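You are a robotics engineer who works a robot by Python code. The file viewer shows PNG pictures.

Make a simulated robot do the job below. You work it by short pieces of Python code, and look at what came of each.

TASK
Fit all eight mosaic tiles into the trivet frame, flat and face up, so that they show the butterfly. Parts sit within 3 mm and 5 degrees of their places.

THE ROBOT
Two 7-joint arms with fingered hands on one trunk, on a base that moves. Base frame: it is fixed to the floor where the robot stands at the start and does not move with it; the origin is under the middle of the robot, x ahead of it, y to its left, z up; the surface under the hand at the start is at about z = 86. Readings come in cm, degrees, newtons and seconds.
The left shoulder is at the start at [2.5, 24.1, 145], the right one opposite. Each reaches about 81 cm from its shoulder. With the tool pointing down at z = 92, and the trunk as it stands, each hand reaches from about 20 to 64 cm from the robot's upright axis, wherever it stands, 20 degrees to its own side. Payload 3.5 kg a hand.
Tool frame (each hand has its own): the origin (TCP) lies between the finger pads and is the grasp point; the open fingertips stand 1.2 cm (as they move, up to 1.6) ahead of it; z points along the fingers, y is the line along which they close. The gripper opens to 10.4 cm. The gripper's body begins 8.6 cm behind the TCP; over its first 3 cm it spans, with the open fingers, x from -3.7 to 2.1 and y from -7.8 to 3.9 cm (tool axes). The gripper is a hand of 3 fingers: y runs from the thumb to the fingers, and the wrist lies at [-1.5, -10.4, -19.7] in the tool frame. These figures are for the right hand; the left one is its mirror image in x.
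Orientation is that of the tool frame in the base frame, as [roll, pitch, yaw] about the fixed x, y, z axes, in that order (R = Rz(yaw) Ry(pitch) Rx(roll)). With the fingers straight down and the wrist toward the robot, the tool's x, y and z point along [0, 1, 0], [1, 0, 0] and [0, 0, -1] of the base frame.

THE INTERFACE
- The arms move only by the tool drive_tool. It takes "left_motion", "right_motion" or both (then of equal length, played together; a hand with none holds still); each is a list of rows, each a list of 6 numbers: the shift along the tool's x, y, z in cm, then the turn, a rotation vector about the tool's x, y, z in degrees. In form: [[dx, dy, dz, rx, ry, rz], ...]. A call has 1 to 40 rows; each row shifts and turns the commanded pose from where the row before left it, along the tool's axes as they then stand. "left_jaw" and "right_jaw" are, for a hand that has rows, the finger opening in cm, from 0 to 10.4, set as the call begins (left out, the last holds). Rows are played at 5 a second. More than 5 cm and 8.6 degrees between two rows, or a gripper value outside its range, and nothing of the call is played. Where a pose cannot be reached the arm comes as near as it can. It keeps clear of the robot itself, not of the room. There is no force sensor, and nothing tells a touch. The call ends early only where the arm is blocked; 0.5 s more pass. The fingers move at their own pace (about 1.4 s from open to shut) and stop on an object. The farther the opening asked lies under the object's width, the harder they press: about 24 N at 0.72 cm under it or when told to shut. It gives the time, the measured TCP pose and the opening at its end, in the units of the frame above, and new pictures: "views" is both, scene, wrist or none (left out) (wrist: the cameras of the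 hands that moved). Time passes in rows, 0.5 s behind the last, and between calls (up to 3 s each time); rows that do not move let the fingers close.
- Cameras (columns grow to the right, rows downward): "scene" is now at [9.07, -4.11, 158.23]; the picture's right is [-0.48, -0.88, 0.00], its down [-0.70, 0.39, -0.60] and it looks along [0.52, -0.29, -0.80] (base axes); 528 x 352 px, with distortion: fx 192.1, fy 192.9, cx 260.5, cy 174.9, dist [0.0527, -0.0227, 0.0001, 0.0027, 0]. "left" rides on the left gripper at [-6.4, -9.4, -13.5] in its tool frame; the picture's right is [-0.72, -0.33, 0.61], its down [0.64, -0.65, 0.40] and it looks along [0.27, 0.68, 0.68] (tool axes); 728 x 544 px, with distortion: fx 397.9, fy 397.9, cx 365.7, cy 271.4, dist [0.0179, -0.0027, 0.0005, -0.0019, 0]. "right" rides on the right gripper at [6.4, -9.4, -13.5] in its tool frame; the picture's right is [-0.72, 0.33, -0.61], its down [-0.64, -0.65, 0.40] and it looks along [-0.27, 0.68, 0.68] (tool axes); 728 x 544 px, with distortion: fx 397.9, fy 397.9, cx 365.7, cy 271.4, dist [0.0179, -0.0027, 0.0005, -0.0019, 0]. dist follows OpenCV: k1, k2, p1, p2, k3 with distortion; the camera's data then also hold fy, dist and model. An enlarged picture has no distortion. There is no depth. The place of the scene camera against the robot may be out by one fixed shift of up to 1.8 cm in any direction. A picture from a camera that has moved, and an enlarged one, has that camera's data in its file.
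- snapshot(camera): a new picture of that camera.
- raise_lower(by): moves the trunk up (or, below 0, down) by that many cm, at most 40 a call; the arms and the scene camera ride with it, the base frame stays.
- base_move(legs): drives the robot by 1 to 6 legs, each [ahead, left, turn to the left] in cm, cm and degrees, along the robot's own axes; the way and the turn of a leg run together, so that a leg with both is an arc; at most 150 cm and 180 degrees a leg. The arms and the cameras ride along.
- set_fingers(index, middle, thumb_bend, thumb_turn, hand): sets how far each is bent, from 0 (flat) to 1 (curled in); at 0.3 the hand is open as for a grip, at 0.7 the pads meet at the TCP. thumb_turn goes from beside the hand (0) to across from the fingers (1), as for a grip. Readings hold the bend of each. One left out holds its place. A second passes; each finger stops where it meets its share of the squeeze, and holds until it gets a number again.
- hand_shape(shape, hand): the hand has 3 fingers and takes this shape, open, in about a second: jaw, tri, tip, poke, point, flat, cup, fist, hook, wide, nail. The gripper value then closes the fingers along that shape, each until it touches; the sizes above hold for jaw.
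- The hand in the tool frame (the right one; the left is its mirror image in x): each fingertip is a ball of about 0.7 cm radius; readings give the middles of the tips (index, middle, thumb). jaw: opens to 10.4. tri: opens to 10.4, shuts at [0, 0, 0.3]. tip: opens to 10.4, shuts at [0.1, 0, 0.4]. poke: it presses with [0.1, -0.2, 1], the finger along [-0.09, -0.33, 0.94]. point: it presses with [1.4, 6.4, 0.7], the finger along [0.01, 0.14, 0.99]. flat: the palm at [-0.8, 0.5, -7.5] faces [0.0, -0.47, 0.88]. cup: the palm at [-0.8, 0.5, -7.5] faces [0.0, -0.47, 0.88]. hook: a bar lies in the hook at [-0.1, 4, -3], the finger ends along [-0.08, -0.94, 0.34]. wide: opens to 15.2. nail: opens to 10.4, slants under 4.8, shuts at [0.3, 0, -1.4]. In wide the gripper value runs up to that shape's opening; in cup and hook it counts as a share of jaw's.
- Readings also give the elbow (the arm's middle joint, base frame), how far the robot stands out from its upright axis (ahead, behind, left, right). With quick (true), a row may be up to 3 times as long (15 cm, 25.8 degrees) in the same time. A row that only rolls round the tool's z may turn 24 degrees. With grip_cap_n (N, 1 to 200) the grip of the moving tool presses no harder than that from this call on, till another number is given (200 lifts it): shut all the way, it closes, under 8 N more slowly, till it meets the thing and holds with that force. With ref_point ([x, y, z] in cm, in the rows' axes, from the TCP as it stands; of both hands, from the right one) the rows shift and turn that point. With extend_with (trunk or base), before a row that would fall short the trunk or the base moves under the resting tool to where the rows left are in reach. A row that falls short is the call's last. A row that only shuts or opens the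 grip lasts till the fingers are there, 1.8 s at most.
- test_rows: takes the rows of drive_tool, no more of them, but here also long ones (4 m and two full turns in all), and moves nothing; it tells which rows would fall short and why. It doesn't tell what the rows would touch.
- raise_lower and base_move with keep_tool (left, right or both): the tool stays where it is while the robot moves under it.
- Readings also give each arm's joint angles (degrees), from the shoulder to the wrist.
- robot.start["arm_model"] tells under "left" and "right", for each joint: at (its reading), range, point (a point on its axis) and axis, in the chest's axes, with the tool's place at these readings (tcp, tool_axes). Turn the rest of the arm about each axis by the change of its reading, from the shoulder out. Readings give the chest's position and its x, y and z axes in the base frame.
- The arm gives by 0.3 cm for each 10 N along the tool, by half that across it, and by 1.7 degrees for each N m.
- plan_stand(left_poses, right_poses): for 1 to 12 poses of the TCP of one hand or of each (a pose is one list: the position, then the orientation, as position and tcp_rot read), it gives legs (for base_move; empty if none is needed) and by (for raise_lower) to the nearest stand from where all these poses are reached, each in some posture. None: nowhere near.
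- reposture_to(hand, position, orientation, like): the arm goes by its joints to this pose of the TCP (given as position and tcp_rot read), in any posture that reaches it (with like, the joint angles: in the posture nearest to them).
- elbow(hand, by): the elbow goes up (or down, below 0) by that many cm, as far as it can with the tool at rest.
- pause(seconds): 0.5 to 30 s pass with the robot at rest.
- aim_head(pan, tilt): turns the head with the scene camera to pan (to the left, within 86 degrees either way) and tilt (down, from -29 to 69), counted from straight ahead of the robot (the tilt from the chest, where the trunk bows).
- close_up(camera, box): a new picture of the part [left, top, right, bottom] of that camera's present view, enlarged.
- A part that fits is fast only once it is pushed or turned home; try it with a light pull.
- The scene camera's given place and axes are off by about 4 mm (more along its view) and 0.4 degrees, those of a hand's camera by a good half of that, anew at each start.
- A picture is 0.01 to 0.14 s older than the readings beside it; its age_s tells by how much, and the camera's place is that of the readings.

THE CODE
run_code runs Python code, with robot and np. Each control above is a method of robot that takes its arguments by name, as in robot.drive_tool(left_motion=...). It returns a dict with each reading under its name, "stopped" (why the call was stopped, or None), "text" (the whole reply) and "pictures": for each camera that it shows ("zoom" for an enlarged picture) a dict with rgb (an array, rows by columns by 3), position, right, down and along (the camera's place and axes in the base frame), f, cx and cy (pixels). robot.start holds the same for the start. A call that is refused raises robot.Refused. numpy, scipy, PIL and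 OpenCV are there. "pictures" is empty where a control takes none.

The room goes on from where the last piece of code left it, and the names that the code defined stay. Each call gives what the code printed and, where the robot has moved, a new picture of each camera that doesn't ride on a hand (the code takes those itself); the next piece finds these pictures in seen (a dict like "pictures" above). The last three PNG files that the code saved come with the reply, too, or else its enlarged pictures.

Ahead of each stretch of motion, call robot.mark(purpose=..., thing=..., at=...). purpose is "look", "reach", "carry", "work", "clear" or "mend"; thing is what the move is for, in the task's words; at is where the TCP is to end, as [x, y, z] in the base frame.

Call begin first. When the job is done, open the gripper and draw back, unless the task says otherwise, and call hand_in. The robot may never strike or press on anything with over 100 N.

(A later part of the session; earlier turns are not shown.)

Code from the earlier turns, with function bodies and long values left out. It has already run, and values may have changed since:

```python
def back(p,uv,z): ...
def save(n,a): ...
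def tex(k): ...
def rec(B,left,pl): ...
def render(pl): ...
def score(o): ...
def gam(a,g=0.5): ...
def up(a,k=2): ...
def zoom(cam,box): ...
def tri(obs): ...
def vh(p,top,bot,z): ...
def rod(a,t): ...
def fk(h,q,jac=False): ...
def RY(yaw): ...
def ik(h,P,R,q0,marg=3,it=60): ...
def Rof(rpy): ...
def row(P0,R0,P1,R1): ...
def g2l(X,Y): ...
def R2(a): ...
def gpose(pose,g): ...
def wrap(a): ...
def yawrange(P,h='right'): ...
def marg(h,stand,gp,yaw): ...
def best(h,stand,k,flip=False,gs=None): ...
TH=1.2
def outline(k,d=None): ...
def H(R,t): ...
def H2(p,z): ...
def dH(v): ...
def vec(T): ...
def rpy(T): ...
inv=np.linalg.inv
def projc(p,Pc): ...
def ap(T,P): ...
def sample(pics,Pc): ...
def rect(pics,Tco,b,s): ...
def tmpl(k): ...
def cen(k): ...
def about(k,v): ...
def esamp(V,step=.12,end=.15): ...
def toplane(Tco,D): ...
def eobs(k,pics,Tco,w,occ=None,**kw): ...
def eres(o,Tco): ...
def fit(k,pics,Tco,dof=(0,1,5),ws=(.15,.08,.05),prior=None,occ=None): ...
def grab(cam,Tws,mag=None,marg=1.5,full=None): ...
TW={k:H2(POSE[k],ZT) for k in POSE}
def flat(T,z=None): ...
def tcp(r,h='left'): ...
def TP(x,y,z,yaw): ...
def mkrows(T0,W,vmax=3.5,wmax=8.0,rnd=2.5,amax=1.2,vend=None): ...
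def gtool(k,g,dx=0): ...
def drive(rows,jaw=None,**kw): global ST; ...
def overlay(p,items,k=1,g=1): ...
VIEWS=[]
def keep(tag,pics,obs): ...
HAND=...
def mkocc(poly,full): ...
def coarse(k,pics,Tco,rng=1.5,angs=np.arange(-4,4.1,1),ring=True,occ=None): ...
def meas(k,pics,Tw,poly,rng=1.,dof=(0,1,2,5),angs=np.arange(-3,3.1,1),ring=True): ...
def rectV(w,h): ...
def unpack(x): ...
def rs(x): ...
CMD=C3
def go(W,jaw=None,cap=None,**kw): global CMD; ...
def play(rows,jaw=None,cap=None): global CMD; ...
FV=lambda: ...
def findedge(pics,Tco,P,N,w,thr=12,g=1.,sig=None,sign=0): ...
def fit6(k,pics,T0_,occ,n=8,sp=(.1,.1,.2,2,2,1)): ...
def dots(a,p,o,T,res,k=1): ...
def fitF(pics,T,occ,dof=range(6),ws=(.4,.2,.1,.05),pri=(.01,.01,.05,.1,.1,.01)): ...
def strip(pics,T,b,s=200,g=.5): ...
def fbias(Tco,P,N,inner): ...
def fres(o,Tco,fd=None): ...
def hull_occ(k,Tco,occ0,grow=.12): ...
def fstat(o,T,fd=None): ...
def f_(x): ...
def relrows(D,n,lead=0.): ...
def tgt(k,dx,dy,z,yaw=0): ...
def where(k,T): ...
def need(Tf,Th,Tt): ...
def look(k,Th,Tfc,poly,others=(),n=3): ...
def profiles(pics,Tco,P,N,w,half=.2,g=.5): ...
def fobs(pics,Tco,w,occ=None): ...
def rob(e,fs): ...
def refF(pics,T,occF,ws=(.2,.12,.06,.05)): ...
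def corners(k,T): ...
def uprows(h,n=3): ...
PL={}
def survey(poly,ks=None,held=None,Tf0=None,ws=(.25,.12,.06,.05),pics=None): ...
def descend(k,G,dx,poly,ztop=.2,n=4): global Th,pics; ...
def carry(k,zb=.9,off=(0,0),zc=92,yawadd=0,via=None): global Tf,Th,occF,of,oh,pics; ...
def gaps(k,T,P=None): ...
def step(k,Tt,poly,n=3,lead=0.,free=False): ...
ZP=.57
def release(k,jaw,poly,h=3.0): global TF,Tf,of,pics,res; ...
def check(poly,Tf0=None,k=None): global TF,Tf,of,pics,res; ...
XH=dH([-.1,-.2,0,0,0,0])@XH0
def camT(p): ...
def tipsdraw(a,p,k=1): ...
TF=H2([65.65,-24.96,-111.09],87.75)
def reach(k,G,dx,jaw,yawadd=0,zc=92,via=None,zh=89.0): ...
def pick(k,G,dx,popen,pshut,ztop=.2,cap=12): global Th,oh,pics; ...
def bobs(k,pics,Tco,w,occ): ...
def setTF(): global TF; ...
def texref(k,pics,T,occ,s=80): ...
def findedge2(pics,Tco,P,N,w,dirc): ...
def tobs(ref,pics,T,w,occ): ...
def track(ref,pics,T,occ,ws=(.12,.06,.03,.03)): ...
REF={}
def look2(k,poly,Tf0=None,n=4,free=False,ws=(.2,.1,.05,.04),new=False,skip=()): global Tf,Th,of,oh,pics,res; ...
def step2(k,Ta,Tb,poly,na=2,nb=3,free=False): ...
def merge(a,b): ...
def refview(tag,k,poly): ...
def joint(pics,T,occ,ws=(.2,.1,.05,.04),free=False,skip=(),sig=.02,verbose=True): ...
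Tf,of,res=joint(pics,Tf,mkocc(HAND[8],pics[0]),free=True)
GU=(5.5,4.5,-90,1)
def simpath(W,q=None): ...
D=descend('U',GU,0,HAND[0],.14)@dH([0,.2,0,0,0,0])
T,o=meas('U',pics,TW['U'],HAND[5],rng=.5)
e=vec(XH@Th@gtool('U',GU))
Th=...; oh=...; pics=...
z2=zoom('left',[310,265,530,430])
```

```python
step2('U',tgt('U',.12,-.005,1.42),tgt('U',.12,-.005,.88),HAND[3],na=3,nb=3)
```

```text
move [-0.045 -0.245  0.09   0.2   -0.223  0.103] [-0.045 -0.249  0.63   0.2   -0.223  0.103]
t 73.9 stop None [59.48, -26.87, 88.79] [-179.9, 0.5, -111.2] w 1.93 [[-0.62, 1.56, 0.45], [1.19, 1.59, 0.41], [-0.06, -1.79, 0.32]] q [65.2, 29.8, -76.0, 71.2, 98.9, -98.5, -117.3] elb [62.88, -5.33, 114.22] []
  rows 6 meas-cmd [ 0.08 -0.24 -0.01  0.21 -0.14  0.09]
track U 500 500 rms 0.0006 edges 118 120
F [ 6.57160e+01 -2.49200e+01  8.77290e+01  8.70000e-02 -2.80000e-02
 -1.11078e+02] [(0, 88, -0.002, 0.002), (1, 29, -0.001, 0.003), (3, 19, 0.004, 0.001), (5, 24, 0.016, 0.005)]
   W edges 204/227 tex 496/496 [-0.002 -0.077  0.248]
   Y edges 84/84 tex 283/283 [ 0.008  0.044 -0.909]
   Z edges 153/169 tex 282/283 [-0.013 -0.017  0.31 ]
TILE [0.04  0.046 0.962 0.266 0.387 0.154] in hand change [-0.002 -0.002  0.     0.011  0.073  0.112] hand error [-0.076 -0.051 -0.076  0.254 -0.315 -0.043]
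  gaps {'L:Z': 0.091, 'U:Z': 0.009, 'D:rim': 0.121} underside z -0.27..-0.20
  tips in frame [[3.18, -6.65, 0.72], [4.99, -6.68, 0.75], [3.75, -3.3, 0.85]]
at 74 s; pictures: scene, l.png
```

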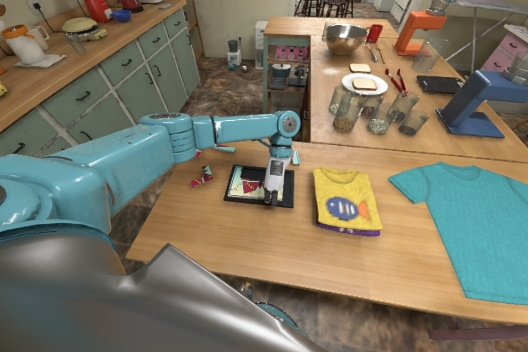

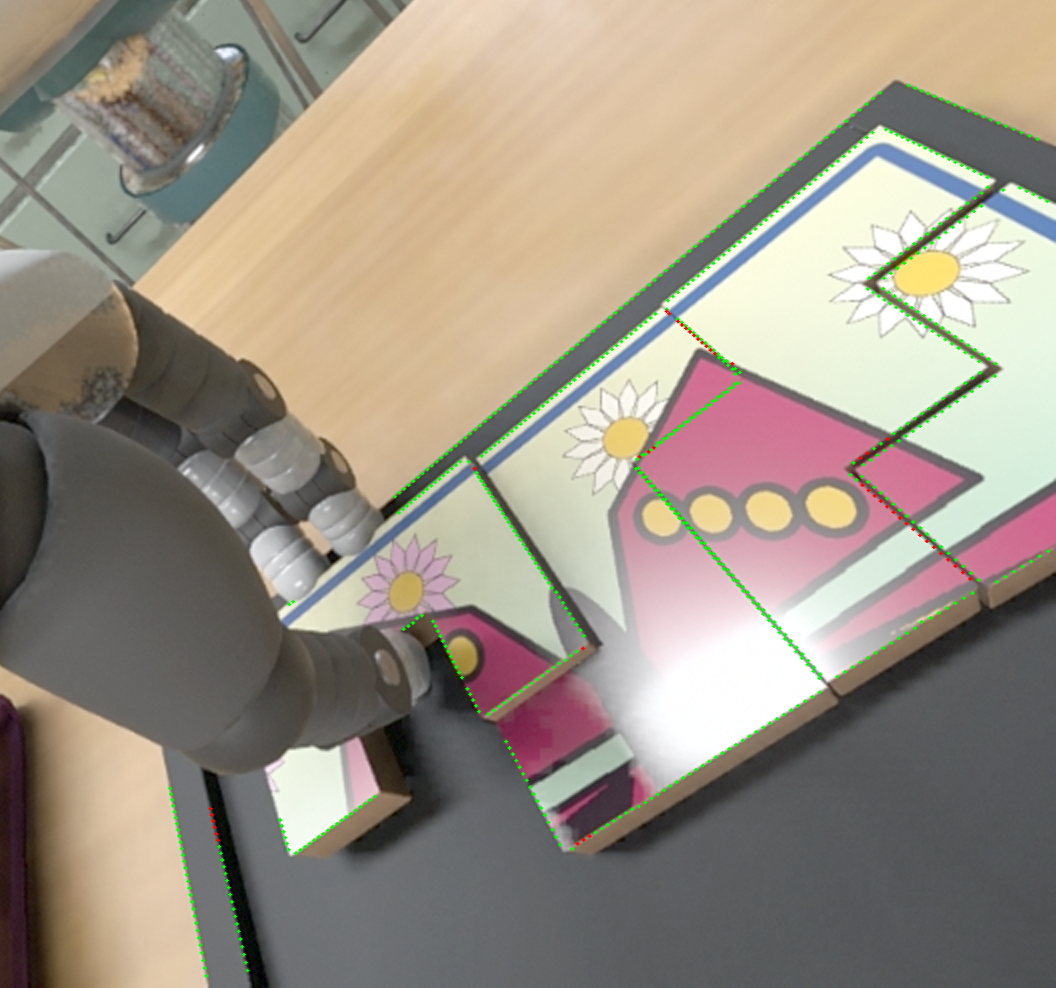

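```python
step('U',tgt('U',.15,-.03,.97),HAND[3],n=2)
```

```text
move [ 0.106  0.075 -0.014 -0.264  0.388  0.155]
t 74.5 stop None [59.43, -26.7, 88.87] [179.6, 0.0, -111.2] w 1.93 [[-0.62, 1.56, 0.45], [1.19, 1.59, 0.41], [-0.06, -1.79, 0.32]] q [65.0, 29.7, -75.7, 71.0, 99.3, -98.5, -117.7] elb [63.14, -4.95, 113.89] []
  rows 2 meas-cmd [-0.17 -0.2  -0.07 -0.02 -0.03 -0.07]
track U 500 500 rms 0.0004 edges 119 121
F [ 6.56600e+01 -2.48920e+01  8.76780e+01  9.30000e-02  4.80000e-02
 -1.11143e+02] [(0, 89, -0.003, 0.002), (1, 28, -0.001, 0.003), (3, 18, 0.006, 0.001), (5, 24, 0.017, 0.005)]
   W edges 203/227 tex 495/495 [-0.001 -0.078  0.237]
   Y edges 80/80 tex 265/265 [ 0.008  0.044 -0.914]
   Z edges 152/170 tex 293/297 [-0.011 -0.017  0.321]
TILE [ 0.156 -0.057  0.939 -0.237 -0.213  0.022] in hand change [ 0.002  0.004 -0.001 -0.019 -0.063 -0.157] hand error [ 0.007  0.03   0.026 -0.218  0.152 -0.177]
  gaps {'L:Z': 0.212, 'U:Z': 0.113, 'D:rim': 0.017} underside z -0.29..-0.24
  tips in frame [[3.3, -6.76, 0.72], [5.11, -6.79, 0.76], [3.86, -3.41, 0.82]]
at 75 s; pictures: scene, l.png
```

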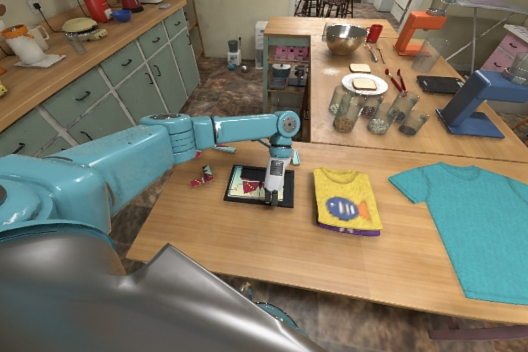

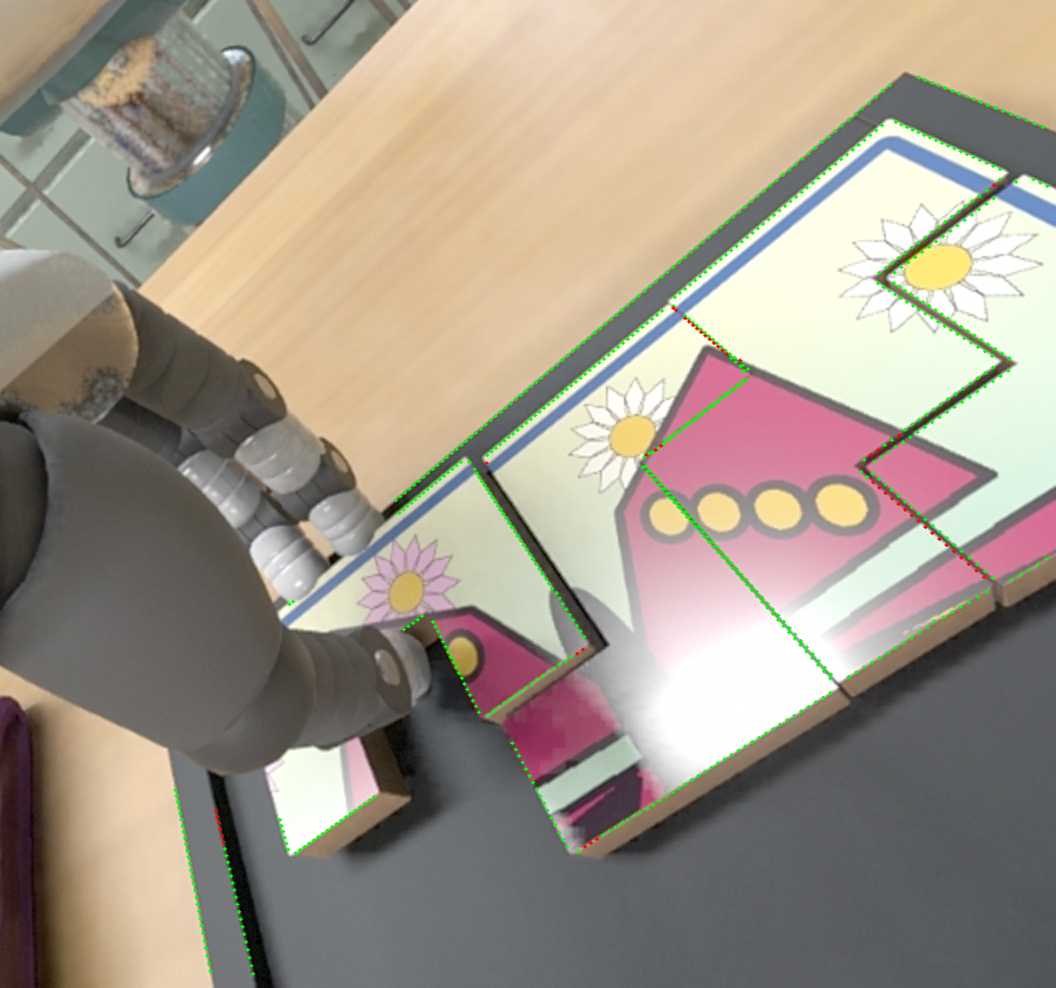

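```python
release('U',3.3,HAND[4])
GV=(4.5,1.52,0,3);g=rpy(TW['V']@gtool('V',GV));gp=rpy(TF@gtool('V',GV));print(g,gp)
Wp=[[g[0],g[1],93,g[5]],[g[0],g[1],87.4,g[5]],[g[0],g[1],92,g[5]],[gp[0],gp[1],92,gp[5]],[gp[0],gp[1],88.5,gp[5]]]
rows=mkrows(CMD,Wp,amax=4,vmax=15,wmax=25);print(len(rows),robot.test_rows(left_motion=rows)['text']);simpath(Wp)
```

```text
t 76.5 stop None [59.32, -26.8, 91.9] [179.7, -0.1, -111.2] w 3.13 [[-0.6, 2.27, 0.48], [1.09, 2.23, 0.42], [0.03, -2.39, 0.35]] q [66.8, 31.5, -74.1, 75.5, 100.9, -100.8, -114.0] elb [63.89, -4.66, 115.02] []
  rows 4 meas-cmd [-0.03 -0.13 -0.1   0.08  0.07 -0.07]
F [ 6.56540e+01 -2.50030e+01  8.77170e+01 -1.40000e-02 -6.70000e-02
 -1.11086e+02] [(0, 122, -0.0, 0.001), (1, 24, -0.0, 0.004), (3, 17, 0.001, 0.001), (5, 23, 0.008, 0.005)]
   W edges 204/225 tex 490/492 [ 0.009 -0.073  0.24 ]
   Y edges 76/76 tex 262/262 [ 0.021  0.049 -0.946]
   Z edges 189/228 tex 316/321 [-0.005 -0.016  0.356]
   U edges 172/172 tex 468/472 [ 0.191 -0.014  0.163]
[163, 163] U in 173/231 rms 0.0044 mean -0.0010 edges [51  9 18  8 13 19 18 37]
6-dof [ 0.192 -0.015  0.57  -0.267 -0.068  0.053]
[ 75.57163839  -7.67792177  87.17       180.           0.
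 -80.86041739] [ 67.4860976  -27.00786367  87.75       180.           0.
 -21.09      ]
8 every row is in reach
left fingertips at the last pose, as now bent (base frame): [[66.3, -28.9, 88.2], [67.9, -29.6, 88.2], [68.6, -24.8, 88.3]]
[ 75.6  -7.7  93.  -80.9] [  63.   60.  -67.   63.  108. -101. -126.] 0.0 elbow [ 65.  10. 119.] wrist [ 86.  -8. 113.]
[ 75.6  -7.7  87.4 -80.9] [  59.   55.  -69.   55.  106.  -96. -132.] 0.0 elbow [ 65.   8. 117.] wrist [ 86.  -8. 107.]
[ 75.6  -7.7  92.  -80.9] [  62.   59.  -67.   62.  108. -100. -127.] 0.0 elbow [ 65.  10. 118.] wrist [ 86.  -8. 112.]
[ 67.5 -27.   92.  -21.1] [ 59.  56. -69.  93.  94. -52. -42.] 0.0 elbow [ 65.   9. 117.] wrist [ 73. -18. 112.]
[ 67.5 -27.   88.5 -21.1] [ 56.  54. -70.  89.  94. -49. -46.] 0.0 elbow [ 64.   8. 115.] wrist [ 73. -18. 108.]
at 77 s; pictures: scene, l.png
```

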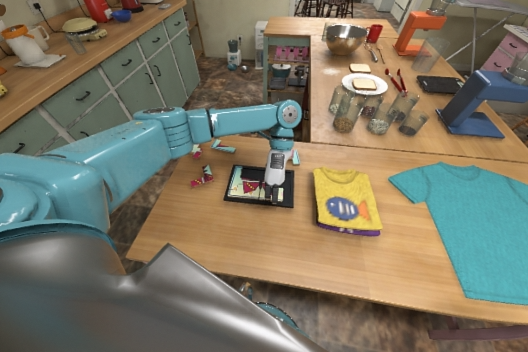

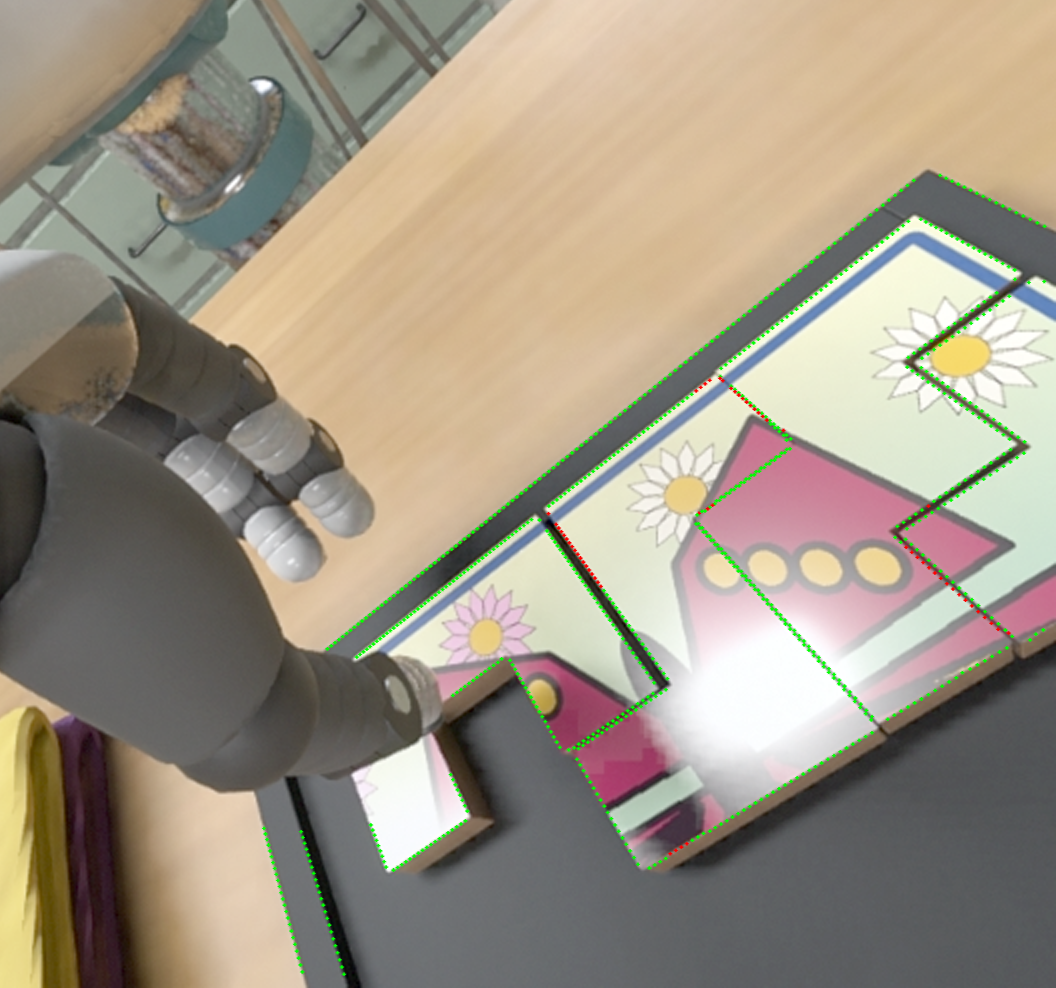

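```python
PL['U']=tgt('U',.185,-.01,ZP,.15);PL['Z']=tgt('Z',-.01,-.015,ZP,.33)
reach('V',GV,0,9.0,zc=92)
```

```text
[ 75.57  -7.68  87.17 180.     0.   -80.86] [ 67.49 -27.01  87.75 180.     0.   -21.09]
t 79.1 stop None [76.07, -7.61, 89.16] [-179.8, 0.3, -81.0] w 9.17 [[-0.58, 5.2, 0.35], [1.13, 5.24, 0.39], [0.02, -5.3, 0.33]] q [60.1, 56.0, -68.0, 56.7, 106.4, -98.0, -130.8] elb [64.92, 8.05, 117.22] []
  rows 11 meas-cmd [ 0.01 -0.5  -0.16  0.2  -0.3   0.14]
at 79 s; pictures: scene, l.png
```

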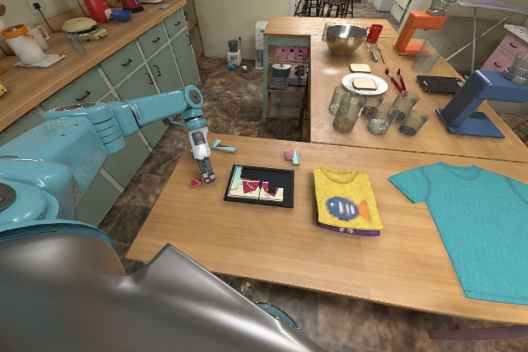

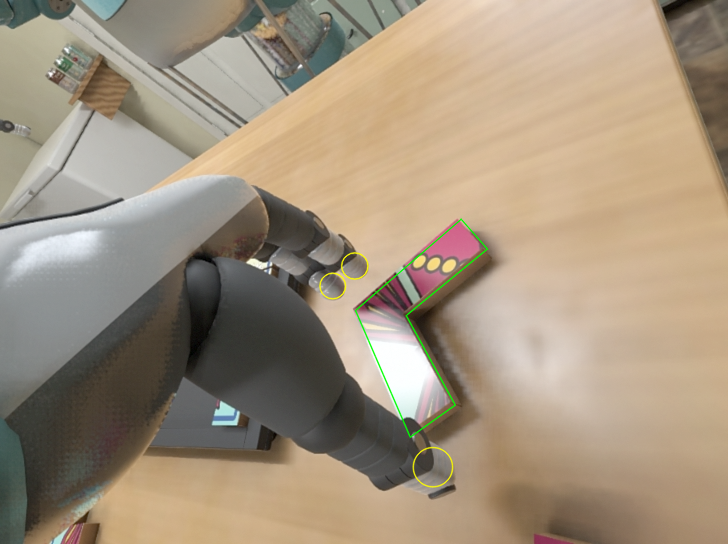

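```python
pick('V',GV,0,HAND[9],HAND[7.5],ztop=.08)
```

```text
0.56 V in 205/236 rms 0.0060 mean 0.0005 [74.179 -6.544 87.172] [   0.      0.   -170.97]
moved [ 0.19  0.11  0.   -0.    0.   -0.11]
move [ 0.    0.59  1.79 -0.14  0.22 -0.1 ]
t 80.4 stop None [75.16, -7.76, 87.31] [179.9, -0.3, -80.7] w 9.17 [[-0.58, 5.2, 0.35], [1.13, 5.24, 0.39], [0.02, -5.3, 0.33]] q [57.6, 55.7, -67.7, 57.2, 106.7, -95.4, -131.0] elb [64.34, 8.39, 116.19] []
  rows 4 meas-cmd [ 0.01 -0.29 -0.1   0.04  0.08 -0.06]
0.5 V in 182/236 rms 0.0090 mean 0.0002 [74.02  -6.435 87.127] [  -0.      0.   -171.04]
grip point in tool [-0.02 -0.24  0.11  0.09 -0.24  0.38]
t 81.9 stop None [75.18, -7.76, 87.29] [179.9, -0.3, -80.7] w 7.13 [[-0.63, 4.13, 0.39], [1.11, 4.04, 0.4], [0.05, -4.44, 0.31]] q [57.6, 55.7, -67.7, 57.2, 106.7, -95.4, -131.0] elb [64.34, 8.39, 116.19] []
  rows 1 meas-cmd [ 0.02 -0.31 -0.08  0.04  0.08 -0.06]
[147, 147, 147, 147] V in 168/236 rms 0.0074 mean -0.0004 edges [40 40 18 39 32  1]
GRIPPED; grip point in tool [-0.03 -0.27  0.08 -0.17 -0.43  0.37]
at 82 s; pictures: scene, l.png
```

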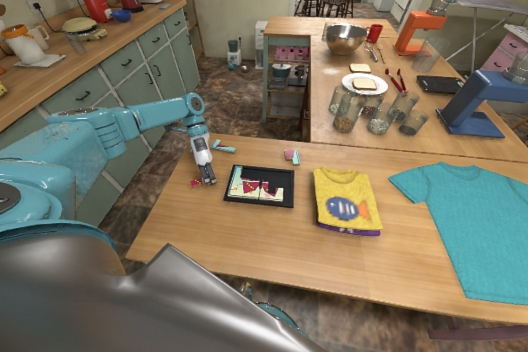

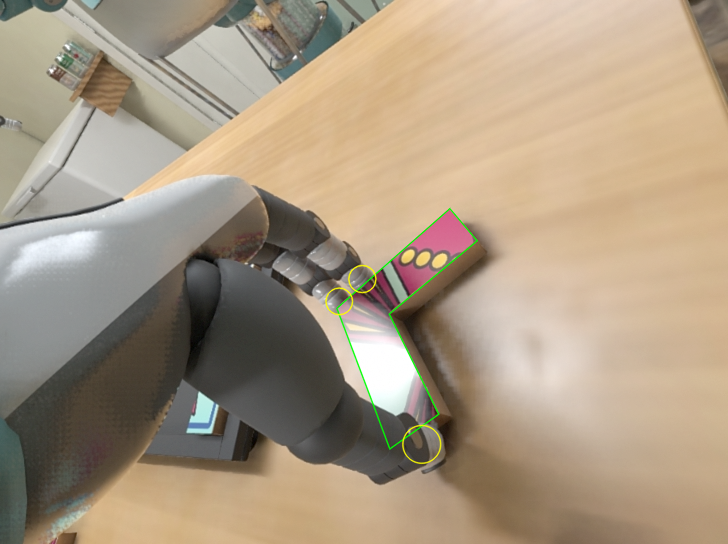

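```python
carry('V',zb=.85,off=(.18,.25));look2('V',HAND[7.5],new=True,free=True)
```

```text
to [  67.34  -27.56   90.37 -179.83   -0.43  -20.72] -20.72399035006184
t 85.0 stop None [67.62, -27.58, 90.34] [179.8, 0.0, -21.0] w 7.2 [[-0.6, 4.02, 0.43], [1.28, 4.0, 0.41], [0.06, -4.4, 0.24]] q [58.0, 54.4, -70.3, 90.9, 94.3, -49.9, -43.7] elb [64.61, 8.07, 115.79] []
  rows 13 meas-cmd [ 0.27 -0.08  0.03 -0.2  -0.    0.28]
[138, 137, 136, 136] V in 159/236 rms 0.0079 mean -0.0013 edges [40 40 18 39 30  3]
F [ 6.57470e+01 -2.48860e+01  8.76830e+01  6.70000e-02 -1.49000e-01
 -1.11059e+02] [(0, 99, 0.001, 0.001), (1, 66, -0.0, 0.001), (2, 16, 0.006, 0.0), (4, 8, -0.01, 0.002), (5, 57, 0.015, 0.017), (6, 39, 0.019, 0.011)]
   W edges 141/148 tex 353/353 [ 0.027 -0.065  0.172]
   Y edges 58/60 tex 148/148 [ 0.03   0.051 -0.912]
   Z edges 120/193 tex 475/498 [ 0.022 -0.016  0.382]
   U edges 194/194 tex 482/485 [ 0.209 -0.006  0.124]
TILE [ 0.32   0.251  2.473  0.339 -0.211 -0.57 ] in hand change [ 0.02   0.075 -0.102  0.973 -0.041 -0.293] hand error [-0.062  0.113 -0.059  0.149 -0.067  0.03 ]
  gaps {'D:Z': 0.307, 'L:Z': 0.349, 'R:U': -0.038, 'L:U': 0.129, 'D:U': 0.295} underside z 1.25..1.30
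  tips in frame [[5.84, 2.07, 2.21], [5.82, 3.95, 2.22], [-2.58, 2.72, 2.39]]
at 85 s; pictures: scene, l.png
```

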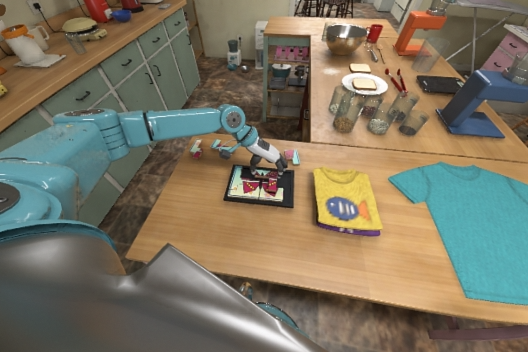

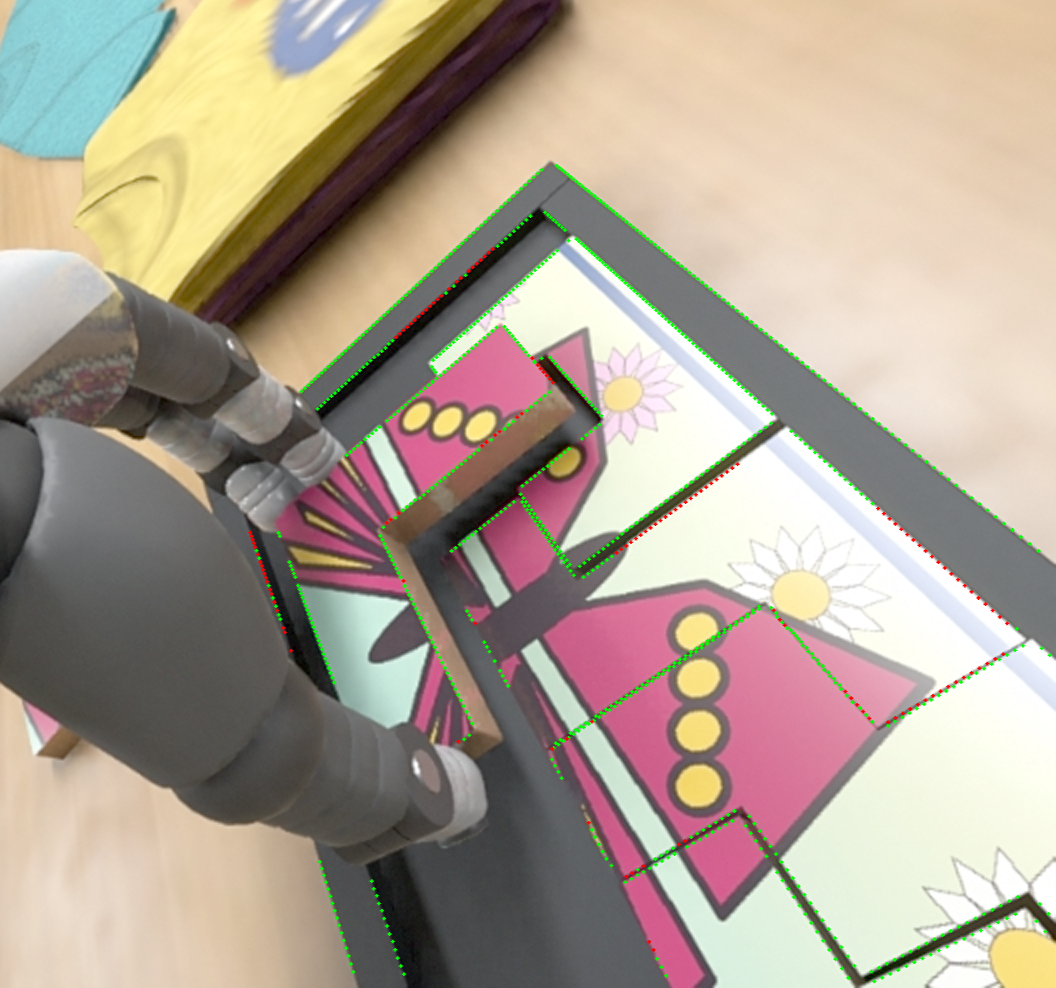

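```python
for kk in res: PL[kk]=res[kk][0]
step('V',tgt('V',.2,.15,1.9,.12),HAND[7.5],n=3,lead=.35)
z=zoom('left',[380,195,520,300]);save('z.png',dots(overlay(z,[(Th,outline('V'),(0,255,255)),(Th@dH([0,0,-TH,0,0,0]),outline('V'),(255,255,0)),(Tf@res['U'][0],outline('U'),(255,0,0))],k=1.5,g=.7),z,oh,Th,eres,1.5))
```

```text
move [-0.107 -0.136  0.579  0.21  -0.338 -0.691]
t 86.0 stop None [67.63, -27.39, 89.84] [-179.7, 0.3, -20.1] w 7.2 [[-0.6, 4.02, 0.43], [1.07, 4.05, 0.4], [0.06, -4.4, 0.24]] q [57.5, 54.4, -70.5, 90.9, 93.4, -49.3, -42.6] elb [64.68, 8.17, 115.64] []
  rows 3 meas-cmd [ 0.32 -0.12 -0.05  0.09  0.04  0.07]
track V 500 500 rms 0.0006 edges 151 168
F [ 6.57030e+01 -2.48880e+01  8.77370e+01  8.60000e-02 -8.10000e-02
 -1.11084e+02] [(0, 100, 0.001, 0.001), (1, 66, -0.0, 0.001), (2, 17, 0.011, 0.001), (4, 8, -0.009, 0.021), (5, 57, 0.02, 0.016), (6, 12, -0.002, 0.01)]
   W edges 146/152 tex 358/358 [ 0.027 -0.064  0.166]
   Y edges 62/65 tex 150/150 [ 0.029  0.052 -0.904]
   Z edges 124/191 tex 488/498 [ 0.023 -0.014  0.393]
   U edges 200/200 tex 482/485 [ 0.21  -0.006  0.118]
TILE [0.189 0.222 1.978 0.323 0.147 0.407] in hand change [ 0.005 -0.016 -0.005  0.039 -0.004  0.084] hand error [ 0.084 -0.02  -0.092  0.147  0.284 -0.205]
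  gaps {'D:Z': 0.278, 'L:Z': 0.247, 'R:U': 0.05, 'L:U': 0.058, 'D:U': 0.299} underside z 0.74..0.81
  tips in frame [[5.69, 2.11, 1.69], [5.69, 3.78, 1.72], [-2.74, 2.63, 1.94]]
at 86 s; pictures: scene, l.png, z.png
```

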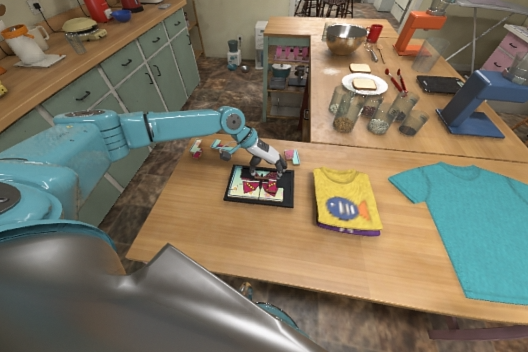

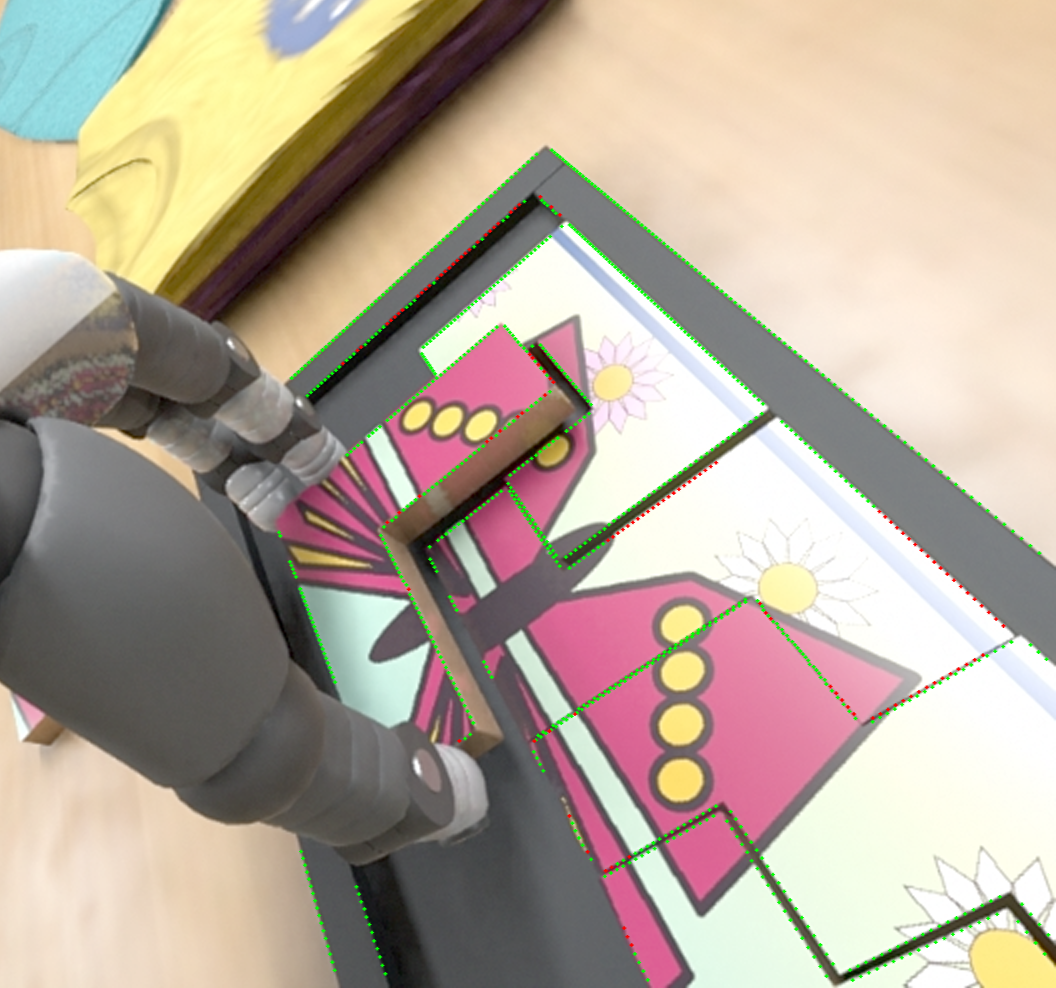

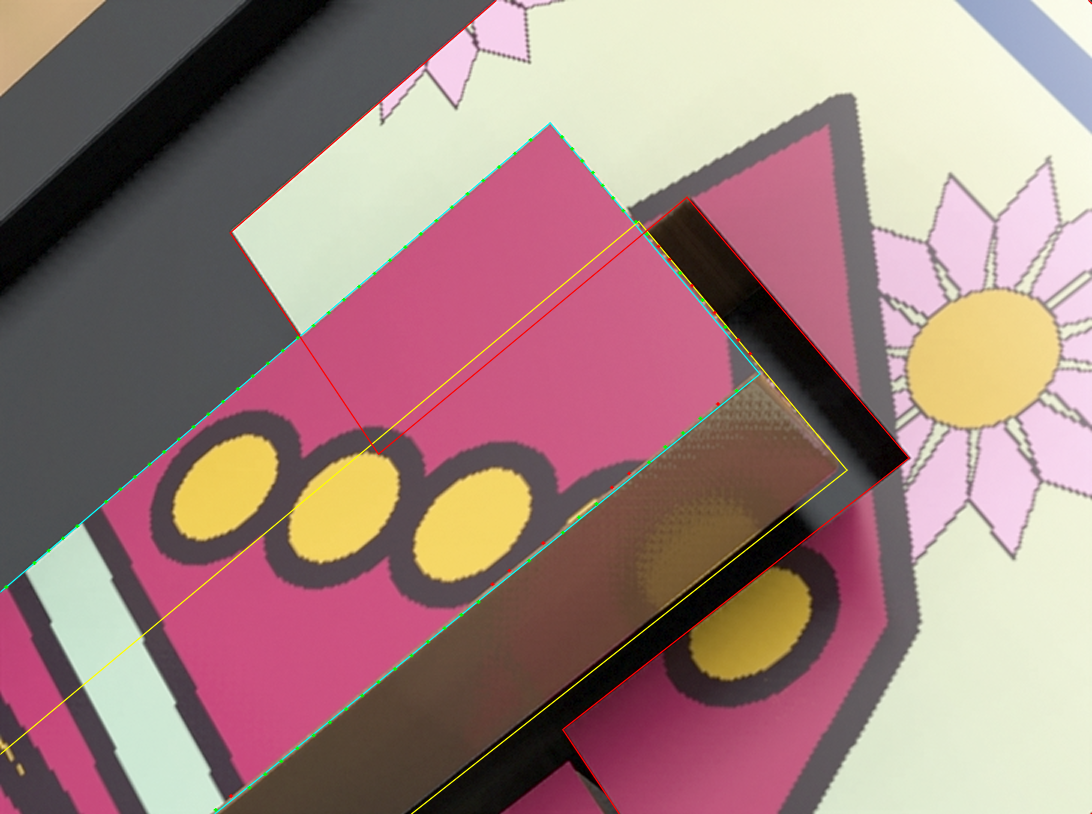

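```python
T1=H(np.eye(3),[0,0,-.55])@inv(Tf)@Th
step('V',T1,HAND[7.5],n=3)
```

```text
move [ 0.002  0.004  0.55  -0.     0.    -0.   ]
t 86.7 stop None [67.56, -27.47, 89.4] [-179.7, 0.3, -20.1] w 7.2 [[-0.6, 4.02, 0.43], [1.07, 4.05, 0.4], [0.06, -4.4, 0.24]] q [57.1, 54.1, -70.6, 90.3, 93.4, -48.9, -43.3] elb [64.67, 7.59, 115.99] []
  rows 3 meas-cmd [ 0.29 -0.02 -0.16  0.09  0.04  0.07]
track V 500 500 rms 0.0006 edges 152 168
F [ 6.5651e+01 -2.4907e+01  8.7747e+01  6.6000e-02 -9.5000e-02 -1.1109e+02] [(0, 100, 0.001, 0.001), (1, 65, -0.0, 0.001), (2, 17, 0.009, 0.001), (4, 8, -0.011, 0.002), (5, 53, 0.017, 0.017), (6, 13, 0.014, 0.011)]
   W edges 147/153 tex 358/358 [ 0.027 -0.064  0.161]
   Y edges 62/65 tex 151/151 [ 0.029  0.052 -0.908]
   Z edges 110/173 tex 485/499 [ 0.023 -0.015  0.402]
   U edges 180/184 tex 468/471 [ 0.211 -0.006  0.118]
TILE [0.169 0.23  1.521 0.32  0.142 0.348] in hand change [-0.001 -0.     0.001 -0.013 -0.002  0.001] hand error [ 0.009 -0.019 -0.092 -0.004  0.011  0.059]
  gaps {'D:Z': 0.287, 'L:Z': 0.225, 'R:U': 0.076, 'L:U': 0.034, 'D:U': 0.306} underside z 0.29..0.35
  tips in frame [[5.67, 2.11, 1.24], [5.68, 3.78, 1.26], [-2.76, 2.64, 1.48]]
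at 87 s; pictures: scene, l.png
```

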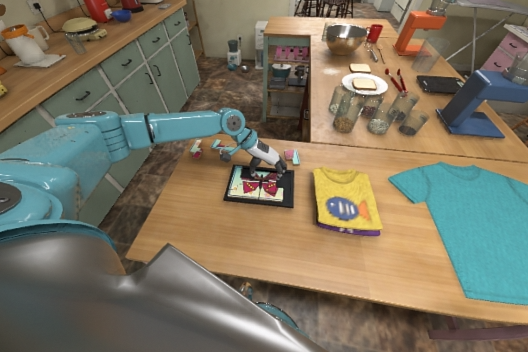

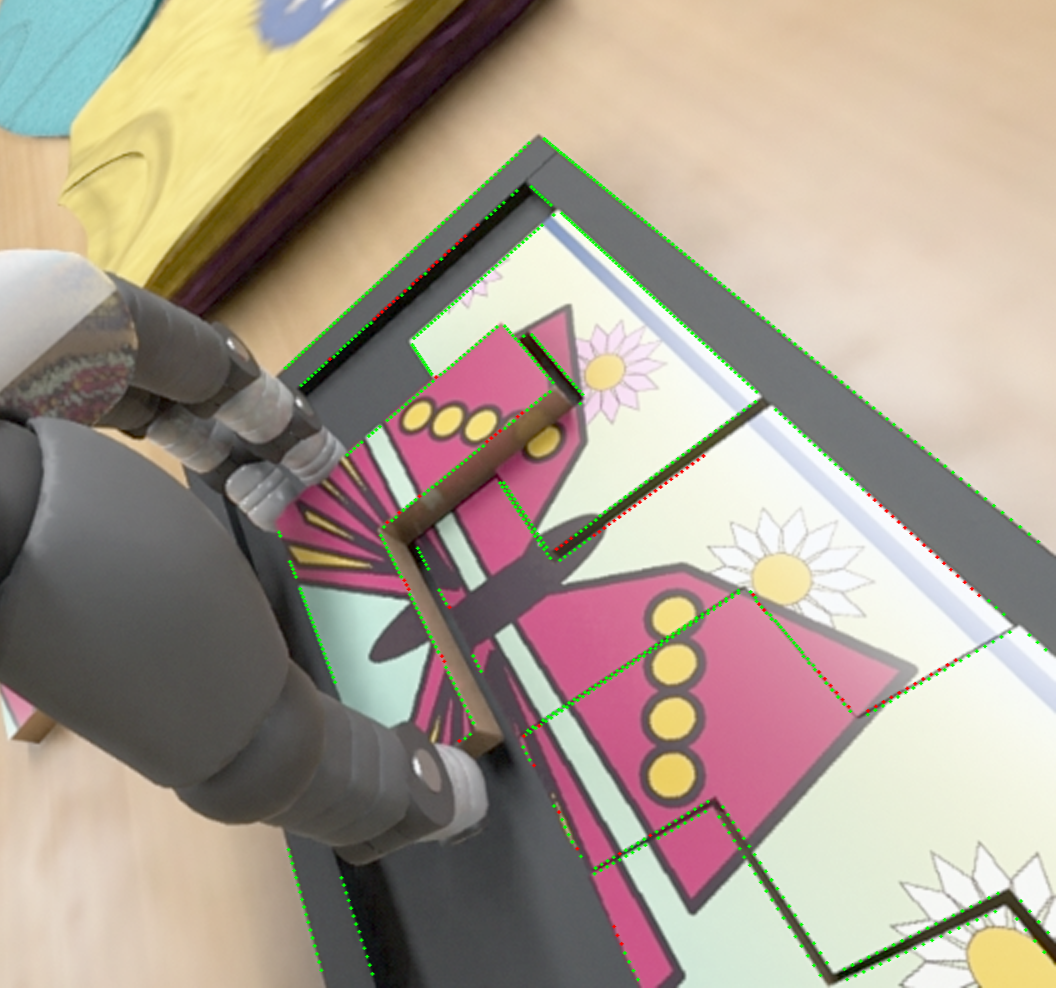

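```python
step('V',tgt('V',.2,-.03,.56,.3),HAND[7.5],n=4,lead=.3)
```

```text
move [-0.254  0.034  0.972 -0.138 -0.321  0.051]
t 87.8 stop None [67.28, -27.33, 88.45] [-179.8, 0.6, -20.0] w 7.2 [[-0.6, 4.02, 0.43], [1.07, 4.05, 0.4], [-0.04, -4.41, 0.3]] q [56.0, 53.5, -70.7, 89.3, 93.7, -48.1, -44.1] elb [64.5, 7.6, 115.05] []
  rows 4 meas-cmd [ 0.23 -0.09 -0.18  0.13  0.06 -0.08]
track V 500 500 rms 0.0007 edges 131 140
F [ 6.55500e+01 -2.48990e+01  8.77000e+01  2.00000e-02 -8.50000e-02
 -1.11009e+02] [(0, 102, -0.001, 0.001), (1, 62, -0.001, 0.004), (2, 21, 0.007, 0.001), (4, 8, -0.011, 0.002), (5, 53, 0.02, 0.02), (6, 16, 0.02, 0.01)]
   W edges 140/145 tex 365/365 [ 0.024 -0.059  0.183]
   Y edges 53/55 tex 117/117 [ 0.026  0.058 -0.903]
   Z edges 128/166 tex 328/341 [ 0.021 -0.063  0.36 ]
   U edges 156/166 tex 402/405 [ 0.219 -0.012  0.158]
TILE [ 0.249 -0.076  0.559 -0.28  -0.219  0.308] in hand change [-0.008 -0.016  0.023 -0.114 -0.22  -0.021] hand error [-0.031  0.057  0.029  0.002 -0.166 -0.027]
  gaps {'D:Z': 0.02, 'L:Z': 0.313, 'R:U': -0.001, 'L:U': 0.115, 'D:U': -0.005} underside z -0.67..-0.61
  tips in frame [[5.76, 1.82, 0.25], [5.77, 3.49, 0.26], [-2.67, 2.25, 0.41]]
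at 88 s; pictures: scene, l.png
```

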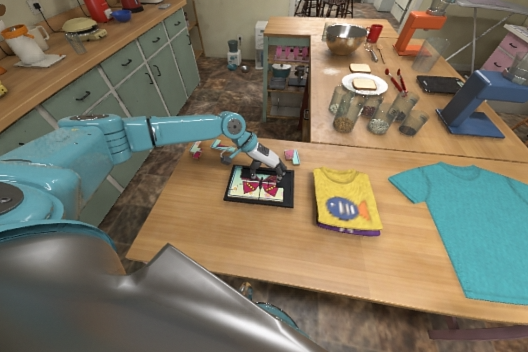

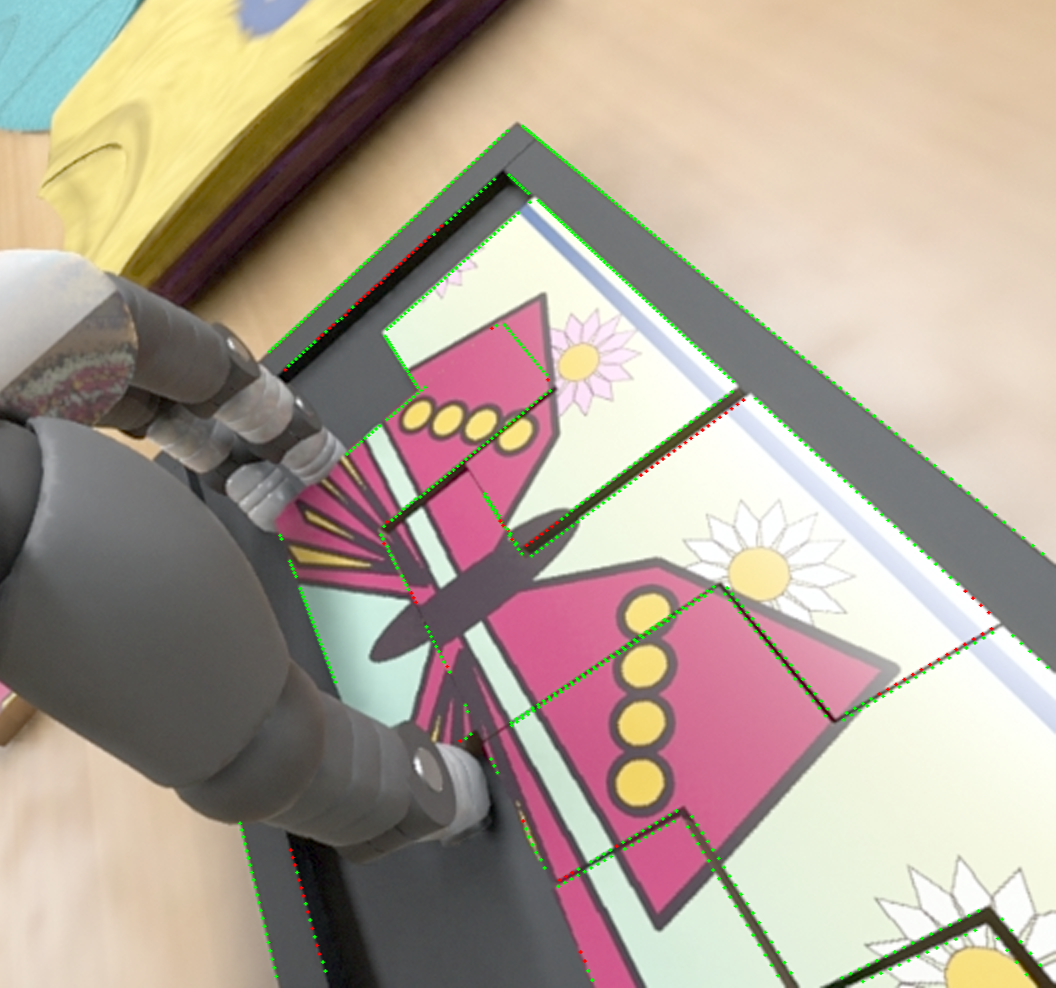

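```python
release('V',8.2,HAND[8])
vs={v['tag']:v for v in VIEWS};print(list(vs))
a=np.vstack([np.hstack([vs[t]['pics'][0]['rgb'][:330,200:] for t in r_]) for r_ in(('Whover0','Whover1'),('Wgrasp','Zhover'))]);save('rods.png',gam(a,.7))
```

```text
t 89.9 stop None [67.24, -27.23, 91.42] [-179.7, 0.6, -20.0] w 8.34 [[-0.58, 4.69, 0.3], [1.17, 4.82, 0.39], [-0.03, -4.87, 0.29]] q [60.0, 56.1, -71.7, 93.5, 94.4, -50.1, -40.7] elb [64.81, 8.29, 116.84] []
  rows 4 meas-cmd [ 0.16 -0.17 -0.15  0.23  0.06 -0.08]
F [ 6.54740e+01 -2.48340e+01  8.77010e+01  3.00000e-03 -1.69000e-01
 -1.11096e+02] [(0, 103, 0.001, 0.001), (1, 62, -0.001, 0.002), (2, 13, 0.015, 0.001), (5, 53, 0.015, 0.008), (6, 44, 0.01, 0.001)]
   W edges 155/160 tex 372/372 [ 0.036 -0.057  0.158]
   Y edges 64/66 tex 152/152 [ 0.038  0.06  -0.914]
   Z edges 149/218 tex 499/499 [ 0.037 -0.071  0.438]
   U edges 203/214 tex 482/484 [ 0.229 -0.014  0.148]
   V edges 160/169 tex 499/499 [ 0.243 -0.086  0.449]
[138, 138] V in 156/236 rms 0.0075 mean -0.0004 edges [26 40 15 44 37 10]
6-dof [ 0.214 -0.117  0.622 -0.079  0.165  0.501]
['Whover0', 'Whover1', 'Wgrasp', 'Wplace0', 'Wdone', 'Yhover', 'Zhover', 'Uhover', 'Vhover']
at 90 s; pictures: scene, l.png, rods.png
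```

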